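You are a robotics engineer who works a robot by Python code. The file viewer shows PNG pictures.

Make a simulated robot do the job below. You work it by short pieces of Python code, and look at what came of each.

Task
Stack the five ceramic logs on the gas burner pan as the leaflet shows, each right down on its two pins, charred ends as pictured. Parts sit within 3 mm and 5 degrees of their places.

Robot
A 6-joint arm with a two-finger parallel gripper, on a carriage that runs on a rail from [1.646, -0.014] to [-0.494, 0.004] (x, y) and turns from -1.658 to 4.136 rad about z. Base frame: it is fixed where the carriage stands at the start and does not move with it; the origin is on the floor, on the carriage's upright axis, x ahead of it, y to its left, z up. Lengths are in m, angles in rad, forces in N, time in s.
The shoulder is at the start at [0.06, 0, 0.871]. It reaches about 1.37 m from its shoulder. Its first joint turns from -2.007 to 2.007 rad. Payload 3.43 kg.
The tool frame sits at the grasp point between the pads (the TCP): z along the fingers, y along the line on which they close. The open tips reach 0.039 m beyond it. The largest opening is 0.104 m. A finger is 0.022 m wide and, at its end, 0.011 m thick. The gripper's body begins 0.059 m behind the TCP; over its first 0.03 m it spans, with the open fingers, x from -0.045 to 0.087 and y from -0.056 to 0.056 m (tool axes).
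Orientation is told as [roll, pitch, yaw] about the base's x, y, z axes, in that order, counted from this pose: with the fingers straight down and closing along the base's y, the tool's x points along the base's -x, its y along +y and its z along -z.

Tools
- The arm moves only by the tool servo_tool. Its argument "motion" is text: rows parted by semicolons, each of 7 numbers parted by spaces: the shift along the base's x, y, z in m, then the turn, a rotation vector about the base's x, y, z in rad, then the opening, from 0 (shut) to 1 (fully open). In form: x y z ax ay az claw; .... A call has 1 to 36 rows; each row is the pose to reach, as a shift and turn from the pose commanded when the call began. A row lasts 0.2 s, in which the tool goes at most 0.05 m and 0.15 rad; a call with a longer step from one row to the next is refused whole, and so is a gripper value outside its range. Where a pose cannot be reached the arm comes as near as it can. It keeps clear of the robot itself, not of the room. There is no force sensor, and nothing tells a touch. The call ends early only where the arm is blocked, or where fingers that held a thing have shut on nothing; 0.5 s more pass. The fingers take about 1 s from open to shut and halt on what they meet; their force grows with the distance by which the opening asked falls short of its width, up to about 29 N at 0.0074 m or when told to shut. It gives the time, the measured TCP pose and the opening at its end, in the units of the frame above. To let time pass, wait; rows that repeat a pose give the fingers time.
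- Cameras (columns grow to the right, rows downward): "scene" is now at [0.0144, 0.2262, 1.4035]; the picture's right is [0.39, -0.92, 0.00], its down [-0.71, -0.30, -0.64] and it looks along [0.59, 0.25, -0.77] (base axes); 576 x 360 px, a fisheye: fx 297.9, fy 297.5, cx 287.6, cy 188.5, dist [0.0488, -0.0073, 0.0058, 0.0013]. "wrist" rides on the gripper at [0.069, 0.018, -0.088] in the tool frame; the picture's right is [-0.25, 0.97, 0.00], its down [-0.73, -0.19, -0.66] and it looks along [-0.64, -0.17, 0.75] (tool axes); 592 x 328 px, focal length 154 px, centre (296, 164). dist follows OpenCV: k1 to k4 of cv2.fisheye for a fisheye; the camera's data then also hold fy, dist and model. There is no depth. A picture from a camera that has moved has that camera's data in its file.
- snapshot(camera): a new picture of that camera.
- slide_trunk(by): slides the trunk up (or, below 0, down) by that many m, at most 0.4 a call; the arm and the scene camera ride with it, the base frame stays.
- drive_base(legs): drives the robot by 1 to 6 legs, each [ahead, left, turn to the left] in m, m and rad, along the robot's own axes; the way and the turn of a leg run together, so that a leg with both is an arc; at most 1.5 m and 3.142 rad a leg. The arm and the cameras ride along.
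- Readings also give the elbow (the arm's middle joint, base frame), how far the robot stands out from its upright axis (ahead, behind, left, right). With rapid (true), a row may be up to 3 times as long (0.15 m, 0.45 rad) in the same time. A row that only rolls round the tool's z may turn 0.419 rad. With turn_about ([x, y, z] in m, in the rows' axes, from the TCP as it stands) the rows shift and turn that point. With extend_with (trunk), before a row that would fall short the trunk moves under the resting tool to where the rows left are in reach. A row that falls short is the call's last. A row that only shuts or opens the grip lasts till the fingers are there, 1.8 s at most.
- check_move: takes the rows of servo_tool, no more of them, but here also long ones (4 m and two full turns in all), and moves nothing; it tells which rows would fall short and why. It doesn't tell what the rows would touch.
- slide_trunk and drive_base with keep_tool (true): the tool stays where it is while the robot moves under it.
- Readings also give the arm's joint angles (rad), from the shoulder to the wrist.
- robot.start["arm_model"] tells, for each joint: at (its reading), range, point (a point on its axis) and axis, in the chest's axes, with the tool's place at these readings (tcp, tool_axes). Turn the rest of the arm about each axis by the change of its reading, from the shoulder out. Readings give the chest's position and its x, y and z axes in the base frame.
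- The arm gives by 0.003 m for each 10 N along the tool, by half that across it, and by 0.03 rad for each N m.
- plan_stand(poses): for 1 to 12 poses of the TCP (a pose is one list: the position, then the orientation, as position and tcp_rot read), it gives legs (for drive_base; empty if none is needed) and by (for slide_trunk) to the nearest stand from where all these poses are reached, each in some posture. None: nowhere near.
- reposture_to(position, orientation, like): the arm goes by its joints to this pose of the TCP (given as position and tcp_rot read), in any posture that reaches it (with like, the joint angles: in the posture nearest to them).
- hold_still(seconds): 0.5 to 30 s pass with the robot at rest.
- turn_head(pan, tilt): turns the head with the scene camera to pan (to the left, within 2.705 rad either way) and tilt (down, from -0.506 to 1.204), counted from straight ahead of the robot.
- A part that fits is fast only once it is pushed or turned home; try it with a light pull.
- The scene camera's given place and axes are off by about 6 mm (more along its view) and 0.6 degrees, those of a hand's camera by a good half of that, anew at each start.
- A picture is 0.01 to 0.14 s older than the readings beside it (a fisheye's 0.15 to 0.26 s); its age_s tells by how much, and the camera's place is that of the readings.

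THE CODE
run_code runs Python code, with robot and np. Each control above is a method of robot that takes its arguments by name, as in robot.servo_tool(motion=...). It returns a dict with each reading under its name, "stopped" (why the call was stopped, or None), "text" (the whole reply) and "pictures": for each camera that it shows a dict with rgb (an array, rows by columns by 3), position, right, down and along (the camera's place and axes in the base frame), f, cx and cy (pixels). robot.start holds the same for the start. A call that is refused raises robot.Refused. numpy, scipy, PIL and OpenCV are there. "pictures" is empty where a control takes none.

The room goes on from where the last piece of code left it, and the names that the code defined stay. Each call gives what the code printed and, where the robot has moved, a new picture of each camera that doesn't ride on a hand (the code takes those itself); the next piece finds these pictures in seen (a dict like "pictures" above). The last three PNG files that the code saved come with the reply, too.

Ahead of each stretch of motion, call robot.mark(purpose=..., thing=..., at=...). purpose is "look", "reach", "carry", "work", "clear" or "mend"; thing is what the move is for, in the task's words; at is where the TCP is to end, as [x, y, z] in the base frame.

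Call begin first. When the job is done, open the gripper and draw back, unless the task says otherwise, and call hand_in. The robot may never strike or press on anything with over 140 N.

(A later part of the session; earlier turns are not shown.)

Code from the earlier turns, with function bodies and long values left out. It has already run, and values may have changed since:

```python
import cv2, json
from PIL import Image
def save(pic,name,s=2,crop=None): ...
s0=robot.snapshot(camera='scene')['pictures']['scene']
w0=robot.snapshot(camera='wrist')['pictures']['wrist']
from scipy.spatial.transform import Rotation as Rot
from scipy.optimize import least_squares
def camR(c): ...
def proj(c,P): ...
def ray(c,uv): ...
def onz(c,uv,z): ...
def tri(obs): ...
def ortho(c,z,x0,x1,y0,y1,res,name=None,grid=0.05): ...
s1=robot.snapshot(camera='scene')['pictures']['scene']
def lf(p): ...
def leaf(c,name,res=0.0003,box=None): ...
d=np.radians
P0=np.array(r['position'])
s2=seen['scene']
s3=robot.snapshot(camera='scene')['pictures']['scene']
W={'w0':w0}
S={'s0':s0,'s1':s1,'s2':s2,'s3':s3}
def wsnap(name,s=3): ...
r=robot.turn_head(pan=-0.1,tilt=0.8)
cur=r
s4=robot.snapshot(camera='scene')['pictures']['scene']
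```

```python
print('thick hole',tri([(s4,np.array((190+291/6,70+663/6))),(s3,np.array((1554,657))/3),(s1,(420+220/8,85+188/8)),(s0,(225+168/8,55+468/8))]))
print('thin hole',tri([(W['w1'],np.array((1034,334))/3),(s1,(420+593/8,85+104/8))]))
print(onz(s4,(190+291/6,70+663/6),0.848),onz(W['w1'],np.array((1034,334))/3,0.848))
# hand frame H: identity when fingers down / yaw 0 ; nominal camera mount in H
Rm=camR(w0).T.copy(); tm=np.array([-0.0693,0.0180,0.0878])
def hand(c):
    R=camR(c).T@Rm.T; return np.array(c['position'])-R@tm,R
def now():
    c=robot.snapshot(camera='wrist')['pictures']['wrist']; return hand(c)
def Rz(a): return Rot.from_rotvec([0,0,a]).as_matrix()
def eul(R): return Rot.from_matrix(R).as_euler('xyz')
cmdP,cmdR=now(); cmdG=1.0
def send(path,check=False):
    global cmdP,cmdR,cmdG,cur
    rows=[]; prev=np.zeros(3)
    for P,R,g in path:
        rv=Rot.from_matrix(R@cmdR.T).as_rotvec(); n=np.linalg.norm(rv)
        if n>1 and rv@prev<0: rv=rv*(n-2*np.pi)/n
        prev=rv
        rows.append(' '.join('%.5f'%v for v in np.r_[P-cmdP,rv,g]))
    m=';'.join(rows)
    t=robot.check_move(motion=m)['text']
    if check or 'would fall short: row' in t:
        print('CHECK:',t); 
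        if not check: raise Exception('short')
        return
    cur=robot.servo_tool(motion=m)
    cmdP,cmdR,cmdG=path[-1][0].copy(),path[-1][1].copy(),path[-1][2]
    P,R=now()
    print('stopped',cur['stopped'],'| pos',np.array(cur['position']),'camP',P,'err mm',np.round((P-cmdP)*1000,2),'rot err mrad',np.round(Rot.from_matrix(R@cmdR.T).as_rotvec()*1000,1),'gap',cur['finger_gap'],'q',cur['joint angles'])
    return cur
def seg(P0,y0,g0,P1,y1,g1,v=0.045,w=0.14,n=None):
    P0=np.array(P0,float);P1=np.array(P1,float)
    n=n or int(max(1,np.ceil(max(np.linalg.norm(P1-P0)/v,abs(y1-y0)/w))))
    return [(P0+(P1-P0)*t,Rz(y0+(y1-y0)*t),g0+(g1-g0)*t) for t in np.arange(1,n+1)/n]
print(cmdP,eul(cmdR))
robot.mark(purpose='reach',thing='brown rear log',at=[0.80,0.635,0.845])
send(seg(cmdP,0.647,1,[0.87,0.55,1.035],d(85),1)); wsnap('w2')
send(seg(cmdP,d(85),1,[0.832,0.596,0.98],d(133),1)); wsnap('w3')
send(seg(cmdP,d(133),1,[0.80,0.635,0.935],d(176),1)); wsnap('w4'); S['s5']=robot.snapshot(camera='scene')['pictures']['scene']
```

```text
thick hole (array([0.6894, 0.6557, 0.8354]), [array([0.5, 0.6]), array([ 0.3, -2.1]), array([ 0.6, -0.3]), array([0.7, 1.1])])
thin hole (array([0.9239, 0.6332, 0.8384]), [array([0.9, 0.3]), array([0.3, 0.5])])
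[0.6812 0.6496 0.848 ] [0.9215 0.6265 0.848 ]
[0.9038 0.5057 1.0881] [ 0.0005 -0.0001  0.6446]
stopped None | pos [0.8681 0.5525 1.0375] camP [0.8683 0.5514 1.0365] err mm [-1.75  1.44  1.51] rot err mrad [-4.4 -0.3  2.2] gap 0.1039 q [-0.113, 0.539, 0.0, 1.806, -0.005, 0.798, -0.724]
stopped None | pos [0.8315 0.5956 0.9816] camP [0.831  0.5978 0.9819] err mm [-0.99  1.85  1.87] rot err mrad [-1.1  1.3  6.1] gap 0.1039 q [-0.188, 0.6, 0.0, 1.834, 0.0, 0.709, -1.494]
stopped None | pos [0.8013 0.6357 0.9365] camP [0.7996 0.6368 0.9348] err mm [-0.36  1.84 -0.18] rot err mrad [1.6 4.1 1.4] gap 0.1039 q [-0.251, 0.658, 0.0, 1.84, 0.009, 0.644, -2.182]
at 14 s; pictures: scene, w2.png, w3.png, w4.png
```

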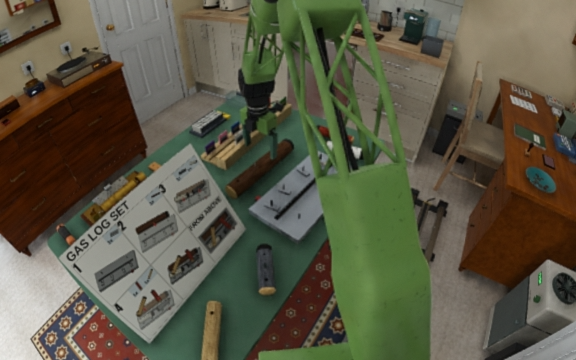

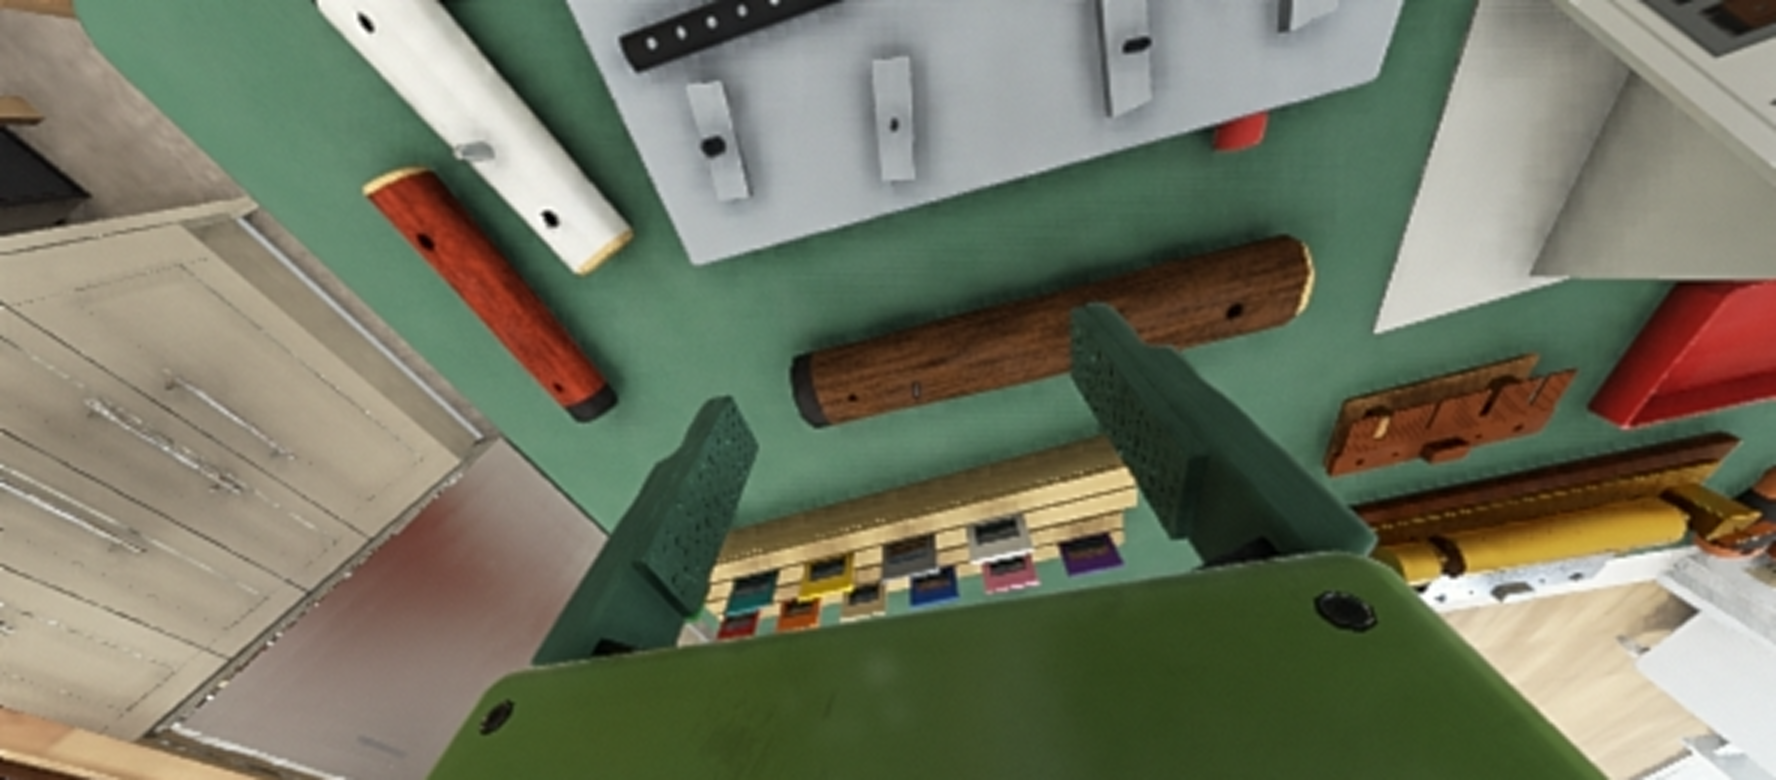

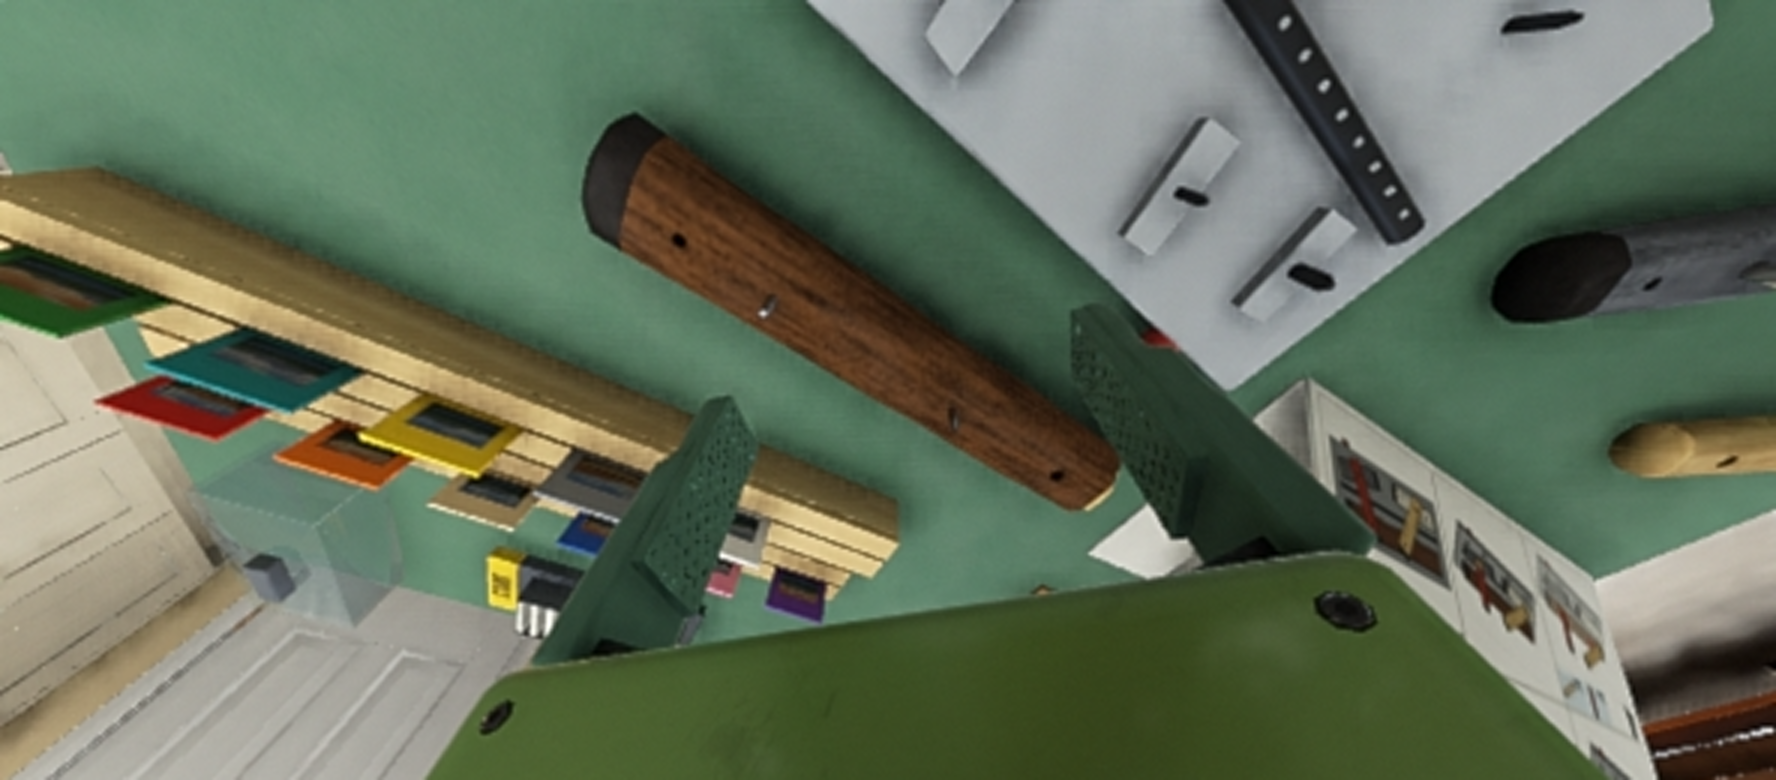

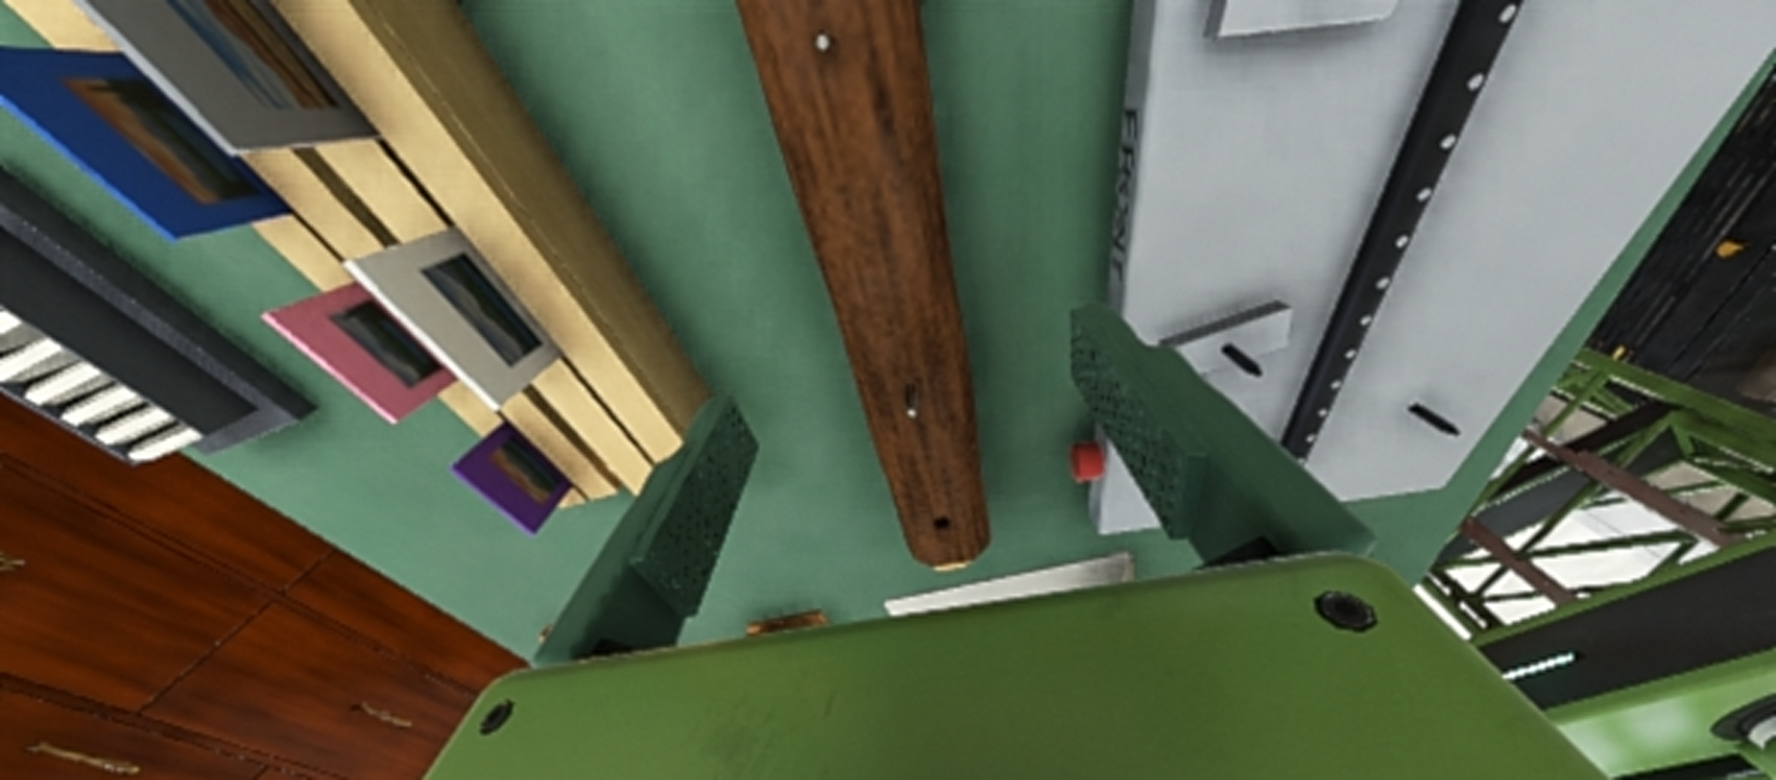

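```python
from scipy import ndimage as ndi
def gray(c):
    if 'g' not in c: c['g']=c['rgb'].astype(float)@np.array([0.299,0.587,0.114])
    return c['g']
def blob(c,uv,dark=True,r=5,ch=None):
    g=gray(c) if ch is None else c['rgb'][...,ch].astype(float)
    u,v=int(uv[0]),int(uv[1]); x0=max(u-r,0); y0=max(v-r,0)
    p=g[y0:v+r+1,x0:u+r+1].copy(); p=p if dark else -p
    Y,X=np.mgrid[y0:y0+p.shape[0],x0:x0+p.shape[1]]+0.5
    near=np.hypot(X-uv[0],Y-uv[1])<1.8
    i=np.unravel_index(np.argmin(np.where(near,p,1e9)),p.shape); lo=p[i]
    bg=np.percentile(p,60 if dark else 80)
    for it in range(2):
        lab,_=ndi.label(p<lo+0.55*(bg-lo)); m=lab==lab[i]
        m1=ndi.binary_dilation(m); ring=ndi.binary_dilation(m1,iterations=1)&~m1
        bg=np.median(p[ring]) if dark else np.percentile(p[ring],65)
    w=np.clip((bg-p)/(bg-lo)-0.15,0,0.7)*m1
    return np.array([(w*X).sum(),(w*Y).sum()])/w.sum()
def sheet(items,name,r=8,s=10,cols=9):
    tiles=[]
    for lab,c,uv,*ex in items:
        u,v=int(uv[0]),int(uv[1]); im=cv2.copyMakeBorder(c['rgb'],r,r,r,r,cv2.BORDER_CONSTANT)[v:v+2*r+1,u:u+2*r+1]
        im=np.clip(im*(230/max(60,np.percentile(im,98))),0,255).astype(np.uint8)
        im=cv2.resize(im,None,fx=s,fy=s,interpolation=cv2.INTER_CUBIC)
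        for q,col in [(uv,(0,255,255))]+[(e,(255,0,255)) for e in ex]:
            cv2.drawMarker(im,(int((q[0]-u+r)*s),int((q[1]-v+r)*s)),col,cv2.MARKER_CROSS,9,1)
        cv2.putText(im,lab,(2,12),0,0.45,(255,255,0),1); im[-1]=255; im[:,-1]=255; tiles.append(im)
    while len(tiles)%cols: tiles.append(np.zeros_like(tiles[0]))
    Image.fromarray(np.vstack([np.hstack(tiles[i:i+cols]) for i in range(0,len(tiles),cols)])).save(name)
OB={}
def addb(v,n,uv,s=3,dark=True,**k): OB[(v,n)]=blob(W[v],np.array(uv)/s,dark,**k)
for k,uv in enumerate([(770,248),(778,226),(786,203),(794,178),(803,152),(812,124),(822,94),(833,62),(844,28)]): addb('w1','p%d'%k,uv,dark=False,r=3)
for k,uv in enumerate([(652,44),(682,33),(712,22),(742,11)]): addb('w2','p%d'%k,uv,dark=False,r=4)
for v,l in [('w1',[(770,248),(844,28)]),('w3',[(1405,214),(1285,23)]),('w4',[(1509,12),(1311,438)])]:
    print(v,[onz(W[v],np.array(u)/3,0.828) for u in l])
for v,dd in {'w1':dict(wn=(679,371),wk=(791,388),rn=(855,486),bn=(1034,334)),'w2':dict(wn=(366,22),wk=(550,218),rk=(427,241),rn=(558,387),bn=(853,398),bk=(1234,311)),'w3':dict(bn=(679,241),bk=(1056,475)),'w4':dict(bk=(941,522))}.items():
    for n,uv in dd.items(): addb(v,n,uv,r=6)
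for n,uv in dict(wn=(349,1140),wk=(705,1030),rk=(501,1238),rn=(846,1178)).items(): addb('w0',n,(410+uv[0]/8,uv[1]/8),s=1)
sheet([(v+n,W[v],uv) for (v,n),uv in OB.items()],'sh.png')
for n in ['wn','wk','rk','rn','bn','bk','p0','p3']:
    print(n,tri([(W[v],uv) for (v,m),uv in OB.items() if m==n]))
save(W['w3'],'a.png',7,(360,0,592,140))
```

```text
w1 [array([0.9441, 0.4341, 0.828 ]), array([0.8239, 0.4469, 0.828 ])]
w3 [array([0.6381, 0.4593, 0.828 ]), array([0.7459, 0.4484, 0.828 ])]
w4 [array([0.8255, 0.4367, 0.828 ]), array([0.6724, 0.4533, 0.828 ])]
wn (array([1.0566, 0.3864, 0.8367]), [array([-0.9, -0.1]), array([-0.9,  2.1]), array([ 0.1, -1.2])])
wk (array([1.0375, 0.4726, 0.8388]), [array([-0.7, -0.1]), array([-0.9,  1.4]), array([ 0.2, -1.2])])
rk (array([1.1185, 0.456 , 0.8335]), [array([-2.2,  0.6]), array([-0.2, -1.2])])
rn (array([1.1189, 0.5558, 0.8338]), [array([-0.6, -0.1]), array([-1.2,  1.5]), array([-0.1, -1.5])])
bn (array([0.9171, 0.6172, 0.8621]), [array([-0.8, -1. ]), array([-0.4,  0.9]), array([0. , 1.2])])
bk (array([0.6831, 0.6454, 0.8424]), [array([-1.1, -0.9]), array([-0.3, -0.1]), array([-0.4,  1.6])])
p0 (array([0.9285, 0.4399, 0.8736]), [array([-0.1, -1. ]), array([-0.8,  1.2])])
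p3 (array([0.8863, 0.4468, 0.8944]), [array([ 0.2, -0.8]), array([-0.9,  0.5])])
at 14 s; pictures: sh.png, a.png
```

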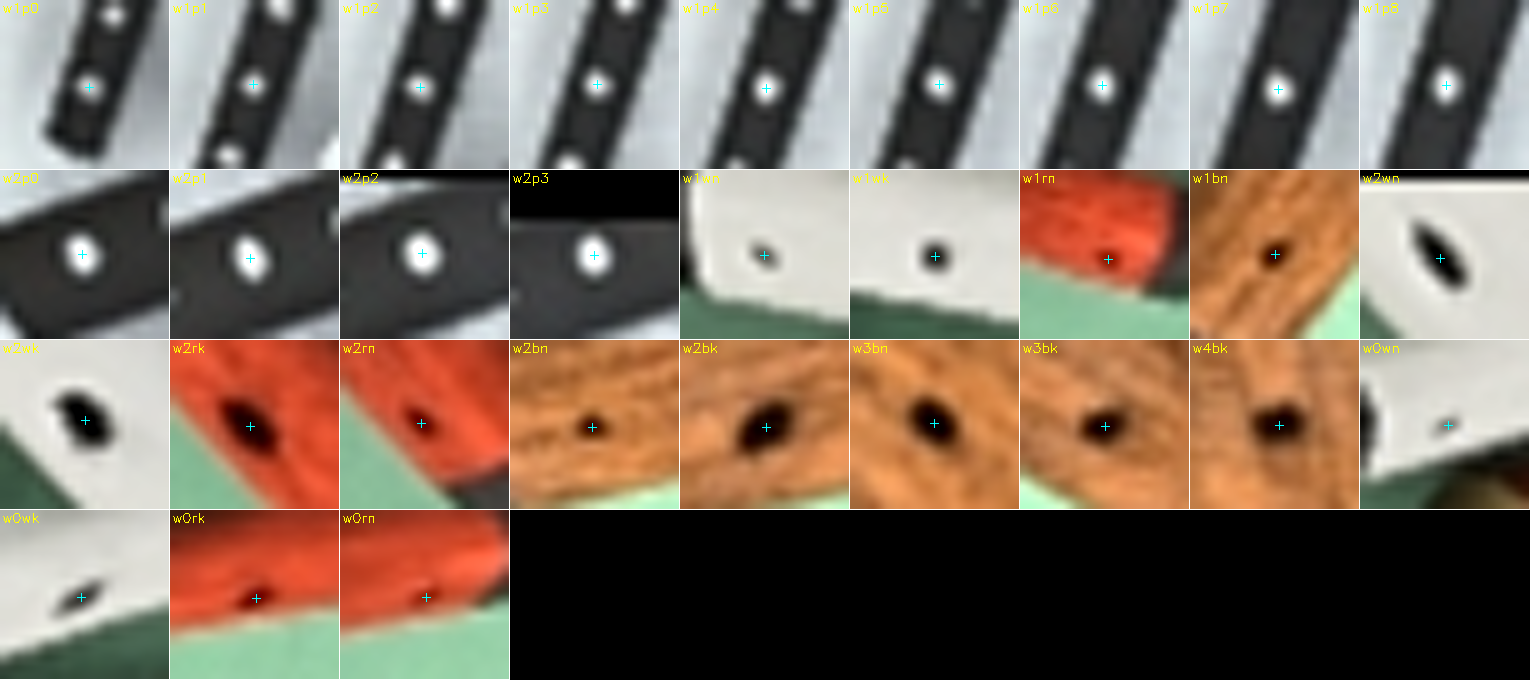

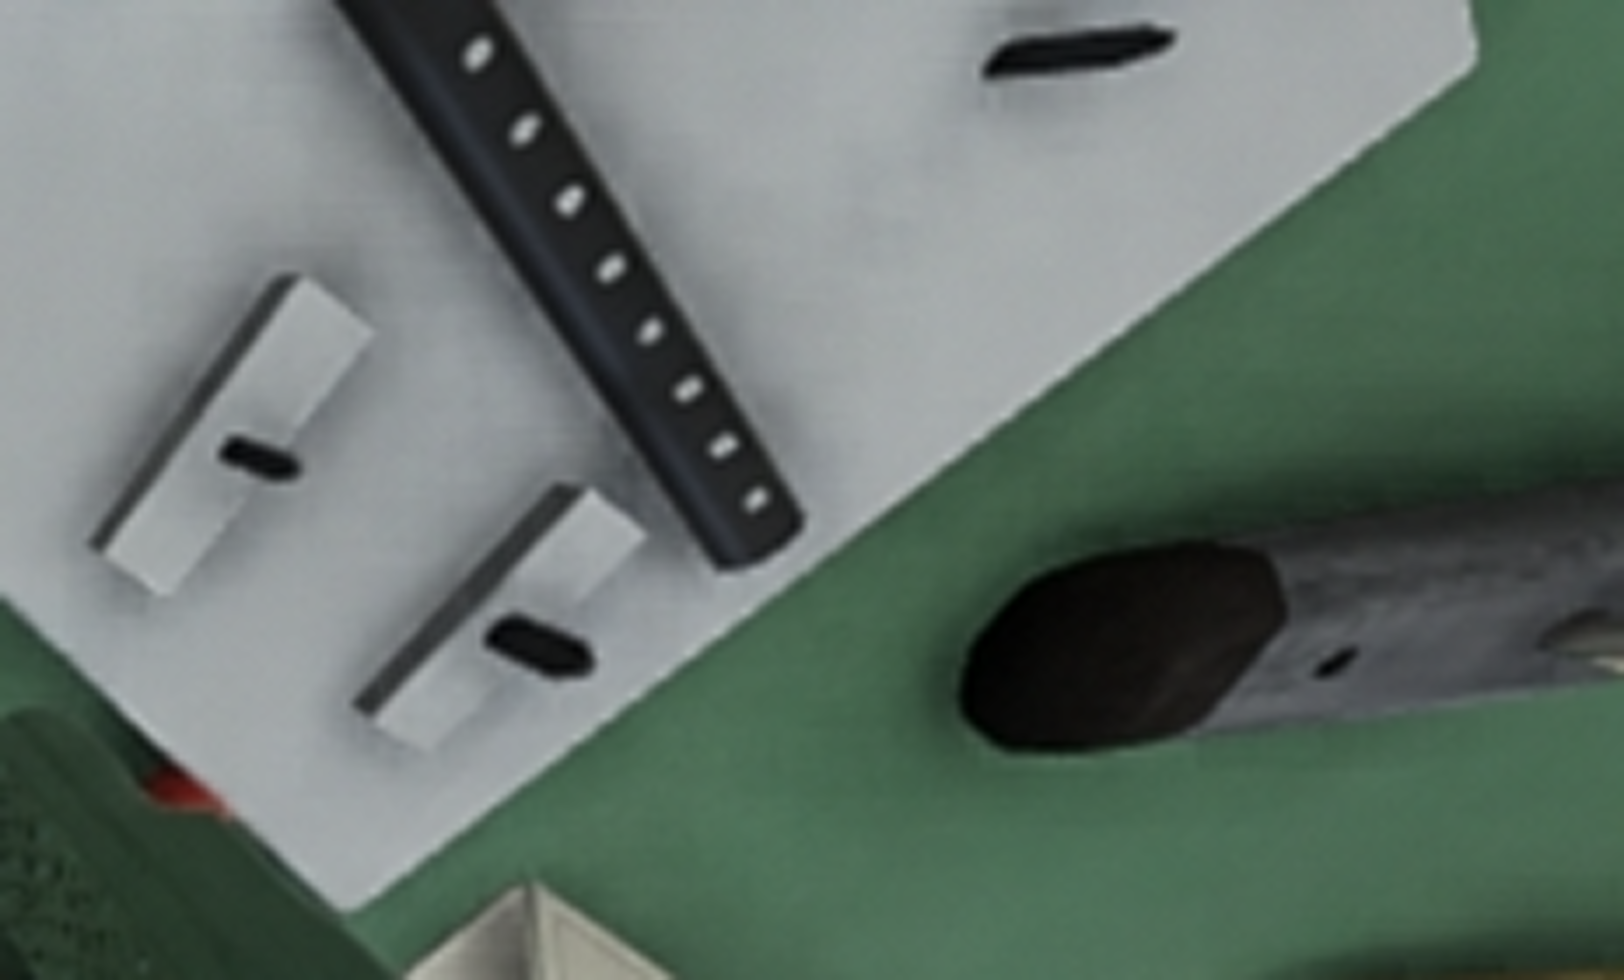

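```python
for k,uv in enumerate([(1405,214),(1390,191),(1375,167),(1359,141),(1343,114),(1325,85),(1305,55),(1285,23)]): addb('w3','p%d'%(20-k),uv,dark=False,r=4)
for k,uv in enumerate([(1509,12),(1476,81),(1448,142),(1424,195),(1402,241),(1383,283),(1366,321),(1350,355),(1336,386),(1323,413),(1311,438)]): OB[('w4','p%d'%(8+k))]=np.array(uv)/3
for k,uv in enumerate([(740,732),(785,668),(830,603),(878,532),(928,457),(985,374),(1045,288),(1110,193),(1178,92)]): OB[('w0','p%d'%k)]=np.array((410+uv[0]/8,uv[1]/8))
SG={k:0.4 for k in OB if k[0] in('w0','w4') and k[1][0]=='p'}
for (v,n),uv in {('w1','C1'):(624,217),('w1','C2'):(870,345),('w2','C2'):(695,264),('w2','C3'):(1379,75),('w3','C3'):(1229,390),('w3','C4'):(1713,28),('w4','C3'):(1099,534),('w4','C4'):(1445,488),('w0','C1'):((410+246/8)*3,890/8*3),('w0','C2'):((410+990/8)*3,795/8*3),('w2','LC'):(1375,332),('w3','LC'):(1308,377)}.items():
    OB[(v,n)]=np.array(uv)/3; SG[(v,n)]=0.6
def meas(c):
    P1,R1=hand(c); R2=Rot.from_euler('xyz',c['rot']).as_matrix()
    return (P1+c['tcp'])/2, Rot.from_matrix([R1,R2]).mean([2,1]).as_matrix()
PAR={'mount':np.zeros(7),'pan':np.array([0.79,0.45,0.818,d(-5.5),0.376,0.19]),'ports':np.array([0.15,0,0.012,0.015])}
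for n in ['wn','wk','rk','rn','bn','bk','LC']: PAR[n]=tri([(W[v],uv) for (v,m),uv in OB.items() if m==n])[0]
VIEWS=[]
def addview(v):
    W[v]['m']=meas(W[v]); PAR['v_'+v]=np.zeros(6)
    if v not in VIEWS: VIEWS.append(v)
for v in ['w0','w1','w2','w3','w4']: addview(v)
def hpose(v,p=None):
    p=p or PAR; P,R=W[v]['m']; e=p['v_'+v]; return P+e[:3],Rot.from_rotvec(e[3:]).as_matrix()@R
def camat(P,R,p=None):
    p=p or PAR; m=p['mount']; Rc=R@Rot.from_rotvec(m[3:6]).as_matrix()@Rm
    return dict(position=P+R@(tm+m[:3]),right=Rc[:,0],down=Rc[:,1],along=Rc[:,2],f=153.9+m[6],cx=296.,cy=164.,R=Rc.T)
def cam(v,p=None):
    c=camat(*hpose(v,p),p); c['rgb']=W[v]['rgb']; return c
_camR=camR
def camR(c): return c['R'] if 'R' in c else _camR(c)
def panpt(l,p=None):
    p=p or PAR; return p['pan'][:3]+np.array(l)@Rz(p['pan'][3]).T
def point(n,p=None):
    p=p or PAR
    if n in p: return p[n]
    if n[0]=='p': q=p['ports']; return panpt([q[0]-int(n[1:])*q[3],q[1],q[2]],p)
    if n[0]=='C': sx,sy={'1':(1,-1),'2':(1,1),'3':(-1,1),'4':(-1,-1)}[n[1]]; return panpt([sx*p['pan'][4]/2,sy*p['pan'][5]/2,0],p)
    return FN[n](p)
FN={}; ED={}; EXTRA=[]
def resid(p,views,detail=False):
    C={v:cam(v,p) for v in views}; out=[]; det={}; pc={}
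    def pt(n):
        if n not in pc: pc[n]=point(n,p)
        return pc[n]
    for (v,n),uv in OB.items():
        if v in C:
            e=proj(C[v],pt(n))[0]-uv; out.append(e/SG.get((v,n),0.2)); det[(v,n)]=e
    for (v,a,b),uv in ED.items():
        if v in C and len(uv):
            c=C[v]; nn=c['R']@np.cross(pt(a)-c['position'],pt(b)-c['position']); nn/=np.hypot(nn[0],nn[1])
            e=(uv[:,0]-c['cx'])*nn[0]+(uv[:,1]-c['cy'])*nn[1]+c['f']*nn[2]
            out.append(e/(0.2*max(1,np.sqrt(len(uv)/4)))); det[(v,a,b)]=np.array([e.mean(),e.std(),len(e)])
    for f in EXTRA: out.append(f(p,C,det))
    for v in views: out.append(p['v_'+v]/np.array([0.0006]*3+[0.0015]*3))
    out.append(p['mount']/np.array([0.004]*3+[0.006]*3+[0.3]))
    return det if detail else np.concatenate(out)
def solve(keys=None,views=None,show=True):
    views=views or VIEWS; keys=keys or [k for k in PAR if not k.startswith('v_') or k[2:] in views]
    ix=np.cumsum([0]+[len(PAR[k]) for k in keys])
    def un(x): return {**PAR,**{k:x[ix[i]:ix[i+1]] for i,k in enumerate(keys)}}
    r=least_squares(lambda x:resid(un(x),views),np.concatenate([PAR[k] for k in keys]),loss='soft_l1',f_scale=2,x_scale='jac',max_nfev=25)
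    PAR.update(un(r.x.copy())); sd=np.sqrt(np.abs(np.diag(np.linalg.pinv(r.jac.T@r.jac))))
    if show:
        print('rms',np.sqrt(np.mean(r.fun**2)))
        for i,k in enumerate(keys): print(k,np.round(PAR[k]*1000,2),'+-',np.round(sd[ix[i]:ix[i+1]]*1000,2))
def findedge(v,a,b,rng=2.5,minc=15,t0=0.03,t1=0.97,n=40,g=None):
    c=cam(v); g=gray(W[v]) if g is None else g; A,B=point(a),point(b); out=[]; off=[]
    for t in np.linspace(t0,t1,n):
        q=proj(c,[A+(B-A)*t,A+(B-A)*(t+0.001)])
        if not(4<q[0,0]<588 and 4<q[0,1]<324): continue
        if MASK(W[v])[int(q[0,1]),int(q[0,0])]: continue
        tg=q[1]-q[0]; tg/=np.linalg.norm(tg); nr=np.array([-tg[1],tg[0]]); s=np.arange(-rng-1.5,rng+1.51,0.1)
        pr=np.mean([ndi.map_coordinates(g,[q[0,1]-0.5+s*nr[1]+k*tg[1],q[0,0]-0.5+s*nr[0]+k*tg[0]],order=1) for k in(-1.5,-.75,0,.75,1.5)],0)
        gr=np.abs(ndi.gaussian_filter1d(pr,5,order=1))*10; gr[:15]=0; gr[-15:]=0; i=np.argmax(gr)
        if gr[i]<minc or abs(s[i])>rng-0.15: continue
        out.append(q[0]+s[i]*nr); off.append((t,s[i]))
    if len(out)<4: ED.pop((v,a,b),None); return
    off=np.array(off); r=least_squares(lambda x:x[0]+x[1]*(off[:,0]-off[:,0].mean())-off[:,1],[np.median(off[:,1]),0],loss='cauchy',f_scale=0.15)
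    ED[(v,a,b)]=np.array(out)[np.abs(r.fun)<0.35]
def MASK(c):
    if 'mask' not in c:
        m=np.zeros((328,592),np.uint8); cv2.fillPoly(m,[np.array([(90,328),(160,220),(455,178),(592,280),(592,328)])],1)
        cc=camat(np.zeros(3),np.eye(3))
        for s in(1,-1):
            g=c['gap']/2; pts=[(x,s*y,z) for x in(-0.016,0.016) for y,z in((g-0.004,-0.043),(g+0.017,-0.043),(g+0.03,0.06),(g-0.004,0.06))]
            cv2.fillConvexPoly(m,cv2.convexHull(proj(cc,pts).astype(np.int32)),1)
        c['mask']=m
    return c['mask']
solve(show=False)
for v in VIEWS:
    for a,b in [('C1','C2'),('C2','C3'),('C3','C4'),('C4','C1')]: findedge(v,a,b,rng=1.5)
solve()
for k,e in resid(PAR,VIEWS,True).items():
    if len(k)==3 or np.abs(e).max()>0.35: print(k,np.round(e,2))
```

```text
rms 6.477440489588363
mount [  0.12  -2.16  -0.04  -8.8    1.81  -4.73 -14.84] +- [  0.87   0.66   4.     1.45   2.13   2.46 247.15]
pan [ 795.75  445.27  819.53 -110.73  368.47  188.82] +- [0.56 0.5  4.09 2.75 1.2  0.53]
ports [151.14   2.2   11.65  15.06] +- [0.58 0.21 0.28 0.05]
wn [1063.15  381.64  831.65] +- [0.97 0.89 4.11]
wk [1045.1   469.77  831.94] +- [0.96 0.86 4.12]
rk [1128.09  453.86  826.17] +- [1.24 1.05 4.14]
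rn [1129.11  554.67  825.85] +- [1.38 1.16 4.17]
bn [928.76 628.59 835.02] +- [2.11 3.29 8.41]
bk [687.97 647.27 842.8 ] +- [1.09 0.85 4.21]
LC [742.21 561.81 996.65] +- [16.    9.21 28.01]
v_w0 [ 0.04  0.03 -0.03 -1.12  0.46 -0.46] +- [0.59 0.59 0.55 1.3  1.37 1.36]
v_w1 [-0.37  0.35  0.54  0.57  0.48 -0.57] +- [0.55 0.54 0.51 1.4  1.39 1.16]
v_w2 [ 0.4  -0.55 -0.49  0.99 -0.46  0.17] +- [0.45 0.48 0.46 1.45 1.3  1.14]
v_w3 [ 0.3   0.59  0.47 -1.21 -0.34  0.63] +- [0.45 0.48 0.45 1.43 1.32 1.13]
v_w4 [-0.37 -0.43 -0.48  0.28  0.44 -0.03] +- [0.54 0.56 0.47 1.4  1.41 1.3 ]
('w4', 'p8') [-0.38  0.31]
('w1', 'C1') [-0.7  -0.13]
('w2', 'C2') [-0.03  0.41]
('w2', 'C3') [0.06 0.9 ]
('w3', 'C3') [0.55 0.72]
('w3', 'C4') [ 0.49 -0.44]
('w4', 'C3') [0.08 0.41]
('w4', 'C4') [-0.46  0.1 ]
('w2', 'LC') [ -0.7  -16.36]
('w3', 'LC') [-0.2  58.59]
('w0', 'C2', 'C3') [0.05 0.04 6.  ]
('w0', 'C4', 'C1') [ 0.04  0.08 18.  ]
('w1', 'C4', 'C1') [ 0.02  0.1  11.  ]
('w3', 'C3', 'C4') [ 0.02  0.05 34.  ]
at 14 s; pictures: none, as the robot has not moved
```

```python
for k in [('w2','LC'),('w3','LC')]: OB.pop(k)
PAR.pop('LC'); solve(show=False)
def red(v): return W[v]['rgb'][...,0].astype(float)*0.5+W[v]['rgb'][...,2]*0.5
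# cradles
PAR['crd']=np.array([0.05,0.017,0.010])
for n,v,uvs in [('A','w1',[(812,229),(868,268),(853,290),(798,251)]),('B','w1',[(891,81),(954,142),(936,171),(874,113)]),('D','w3',[(1210,117),(1240,142),(1149,257),(1124,237)]),('E','w3',[(1334,208),(1357,229),(1264,323),(1239,307)])]:
    Q=np.array([onz(cam(v),np.array(u)/3,0.8295) for u in uvs]); print(n,Q.mean(0),Q[:,:2].ravel())
    PAR['cr'+n]=np.r_[Q.mean(0)[:2],d(-14) if n in 'AB' else d(3)]
    for i,(sx,sy) in enumerate([(1,-1),(1,1),(-1,1),(-1,-1)]):
        FN['K%s%d'%(n,i)]=(lambda p,n=n,sx=sx,sy=sy: np.r_[p['cr'+n][:2],p['pan'][2]+p['crd'][2]]+Rz(p['cr'+n][2])@[sx*p['crd'][1]/2,sy*p['crd'][0]/2,0])
def panedges(v,rng=1.5,cr='ABDE',sides=(1,2,3,4)):
    for i in sides: findedge(v,'C%d'%i,'C%d'%(i%4+1),rng=rng,g=red(v),minc=18)
    for n in cr:
        for i in range(4): findedge(v,'K%s%d'%(n,i),'K%s%d'%(n,(i+1)%4),rng=rng,minc=6,n=12 if i%2==0 else 5,t0=0.1 if i%2==0 else 0.25,t1=0.9 if i%2==0 else 0.75)
for it in range(2):
    for v in VIEWS: panedges(v)
    solve(show=it==1)
for k,e in resid(PAR,VIEWS,True).items():
    if np.abs(e[:2]).max()>0.25: print(k,np.round(e,2))
```

```text
A [0.9376 0.4726 0.8295] [0.9246 0.4536 0.9333 0.4967 0.9513 0.4918 0.9412 0.4484]
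B [0.8505 0.4953 0.8295] [0.8366 0.4745 0.8477 0.5199 0.8647 0.5162 0.8531 0.4706]
D [0.7411 0.506  0.8295] [0.7514 0.4822 0.7335 0.4817 0.7314 0.5303 0.7484 0.5298]
E [0.6648 0.5006 0.8295] [0.6752 0.4769 0.6575 0.4767 0.6538 0.524  0.6726 0.5249]
rms 0.49621800037945824
mount [  -0.31   -1.66   -0.04   -9.54    0.13   -4.45 -105.01] +- [  0.71   0.54   4.     1.12   1.57   2.34 217.85]
pan [ 796.75  445.74  820.16 -110.03  368.71  189.2 ] +- [0.46 0.37 4.07 2.45 0.92 0.43]
ports [149.83   1.74  11.86  15.  ] +- [0.42 0.1  0.17 0.04]
wn [1062.73  382.    832.94] +- [0.89 0.8  4.08]
wk [1044.65  470.    833.22] +- [0.86 0.78 4.09]
rk [1127.55  454.16  827.67] +- [1.11 0.96 4.11]
rn [1128.43  554.79  827.4 ] +- [1.2  1.07 4.12]
bn [924.75 622.26 849.08] +- [1.62 2.48 6.83]
bk [687.65 647.08 842.93] +- [0.94 0.75 4.14]
v_w0 [ 0.05  0.03  0.   -0.23 -0.05 -0.11] +- [0.59 0.58 0.52 1.08 1.27 1.22]
v_w1 [-0.36  0.19  0.36  0.56  0.15  0.01] +- [0.53 0.51 0.43 1.37 1.33 1.01]
v_w2 [ 0.31 -0.19  0.03 -0.09 -1.29  0.37] +- [0.42 0.42 0.36 1.31 1.2  0.91]
v_w3 [ 0.36  0.25 -0.26 -0.55  0.49  0.07] +- [0.41 0.41 0.38 1.29 1.24 0.91]
v_w4 [-0.36 -0.29 -0.12  0.26 -0.23 -0.59] +- [0.53 0.51 0.41 1.21 1.32 1.13]
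crd [47.59 17.62 10.45] +- [0.14 0.08 0.16]
crA [ 937.95  473.44 -250.27] +- [0.59 0.54 6.99]
crB [ 850.52  495.69 -245.84] +- [0.46 0.43 4.3 ]
crD [741.42 505.82  62.85] +- [0.43 0.4  6.02]
crE [665.65 500.82  67.01] +- [0.53 0.47 9.23]
('w4', 'p8') [-0.4   0.45]
('w4', 'p9') [0.04 0.32]
('w4', 'p14') [ 0.03 -0.27]
('w4', 'p15') [ 0.17 -0.35]
('w4', 'p16') [ 0.11 -0.46]
('w0', 'p1') [-0.28  0.23]
('w1', 'C1') [-0.7   0.51]
('w1', 'C2') [0.11 0.5 ]
('w2', 'C2') [-0.38  0.94]
('w2', 'C3') [-0.72  1.67]
('w3', 'C3') [-0.1   1.17]
('w3', 'C4') [ 0.93 -0.62]
('w4', 'C3') [-0.38  0.27]
('w4', 'C4') [-0.51 -0.13]
('w0', 'C1') [-0.13  0.56]
('w0', 'C2') [-0.65  0.3 ]
('w0', 'KA0', 'KA1') [-0.35  0.37  6.  ]
('w0', 'KA2', 'KA3') [-0.42  0.1  12.  ]
('w0', 'KB0', 'KB1') [-0.09  0.28 11.  ]
at 14 s; pictures: none, as the robot has not moved
```

```python
def overlay(v,name,s=4,crop=(0,0,592,260),pts=(),lines=(),gain=1.0):
    c=cam(v); x0,y0,x1,y1=crop; im=cv2.resize(np.clip(c['rgb'][y0:y1,x0:x1]*gain,0,255).astype(np.uint8),None,fx=s,fy=s,interpolation=cv2.INTER_CUBIC)
    T=lambda q:(int(round((q[0]-x0)*s-0.5)),int(round((q[1]-y0)*s-0.5)))
    for k,uv in ED.items():
        if k[0]==v:
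            for q in uv: cv2.circle(im,T(q),1,(255,0,0),-1)
    for P in pts: cv2.drawMarker(im,T(proj(c,P)[0]),(0,255,255),cv2.MARKER_CROSS,9,1)
    for A,B in lines:
        q=proj(c,np.linspace(A,B,20))
        for a,b in zip(q[:-1],q[1:]):
            if np.abs(np.r_[a,b]).max()<3000: cv2.line(im,T(a),T(b),(255,255,0),1)
    Image.fromarray(im).save(name)
overlay('w3','a.png',5,(260,0,592,150),[point('C%d'%i) for i in (3,4)])
overlay('w4','b.png',5,(330,0,592,190),[point('C%d'%i) for i in (3,4)])
a=np.mean([W[v]['rgb'] for v in VIEWS],0); a=np.clip(a*2.2,0,255).astype(np.uint8)
save(np.hstack([a[90:230,170:265],a[90:230,345:465]]),'c.png',8)
```

```text
at 14 s; pictures: a.png, b.png, c.png
```

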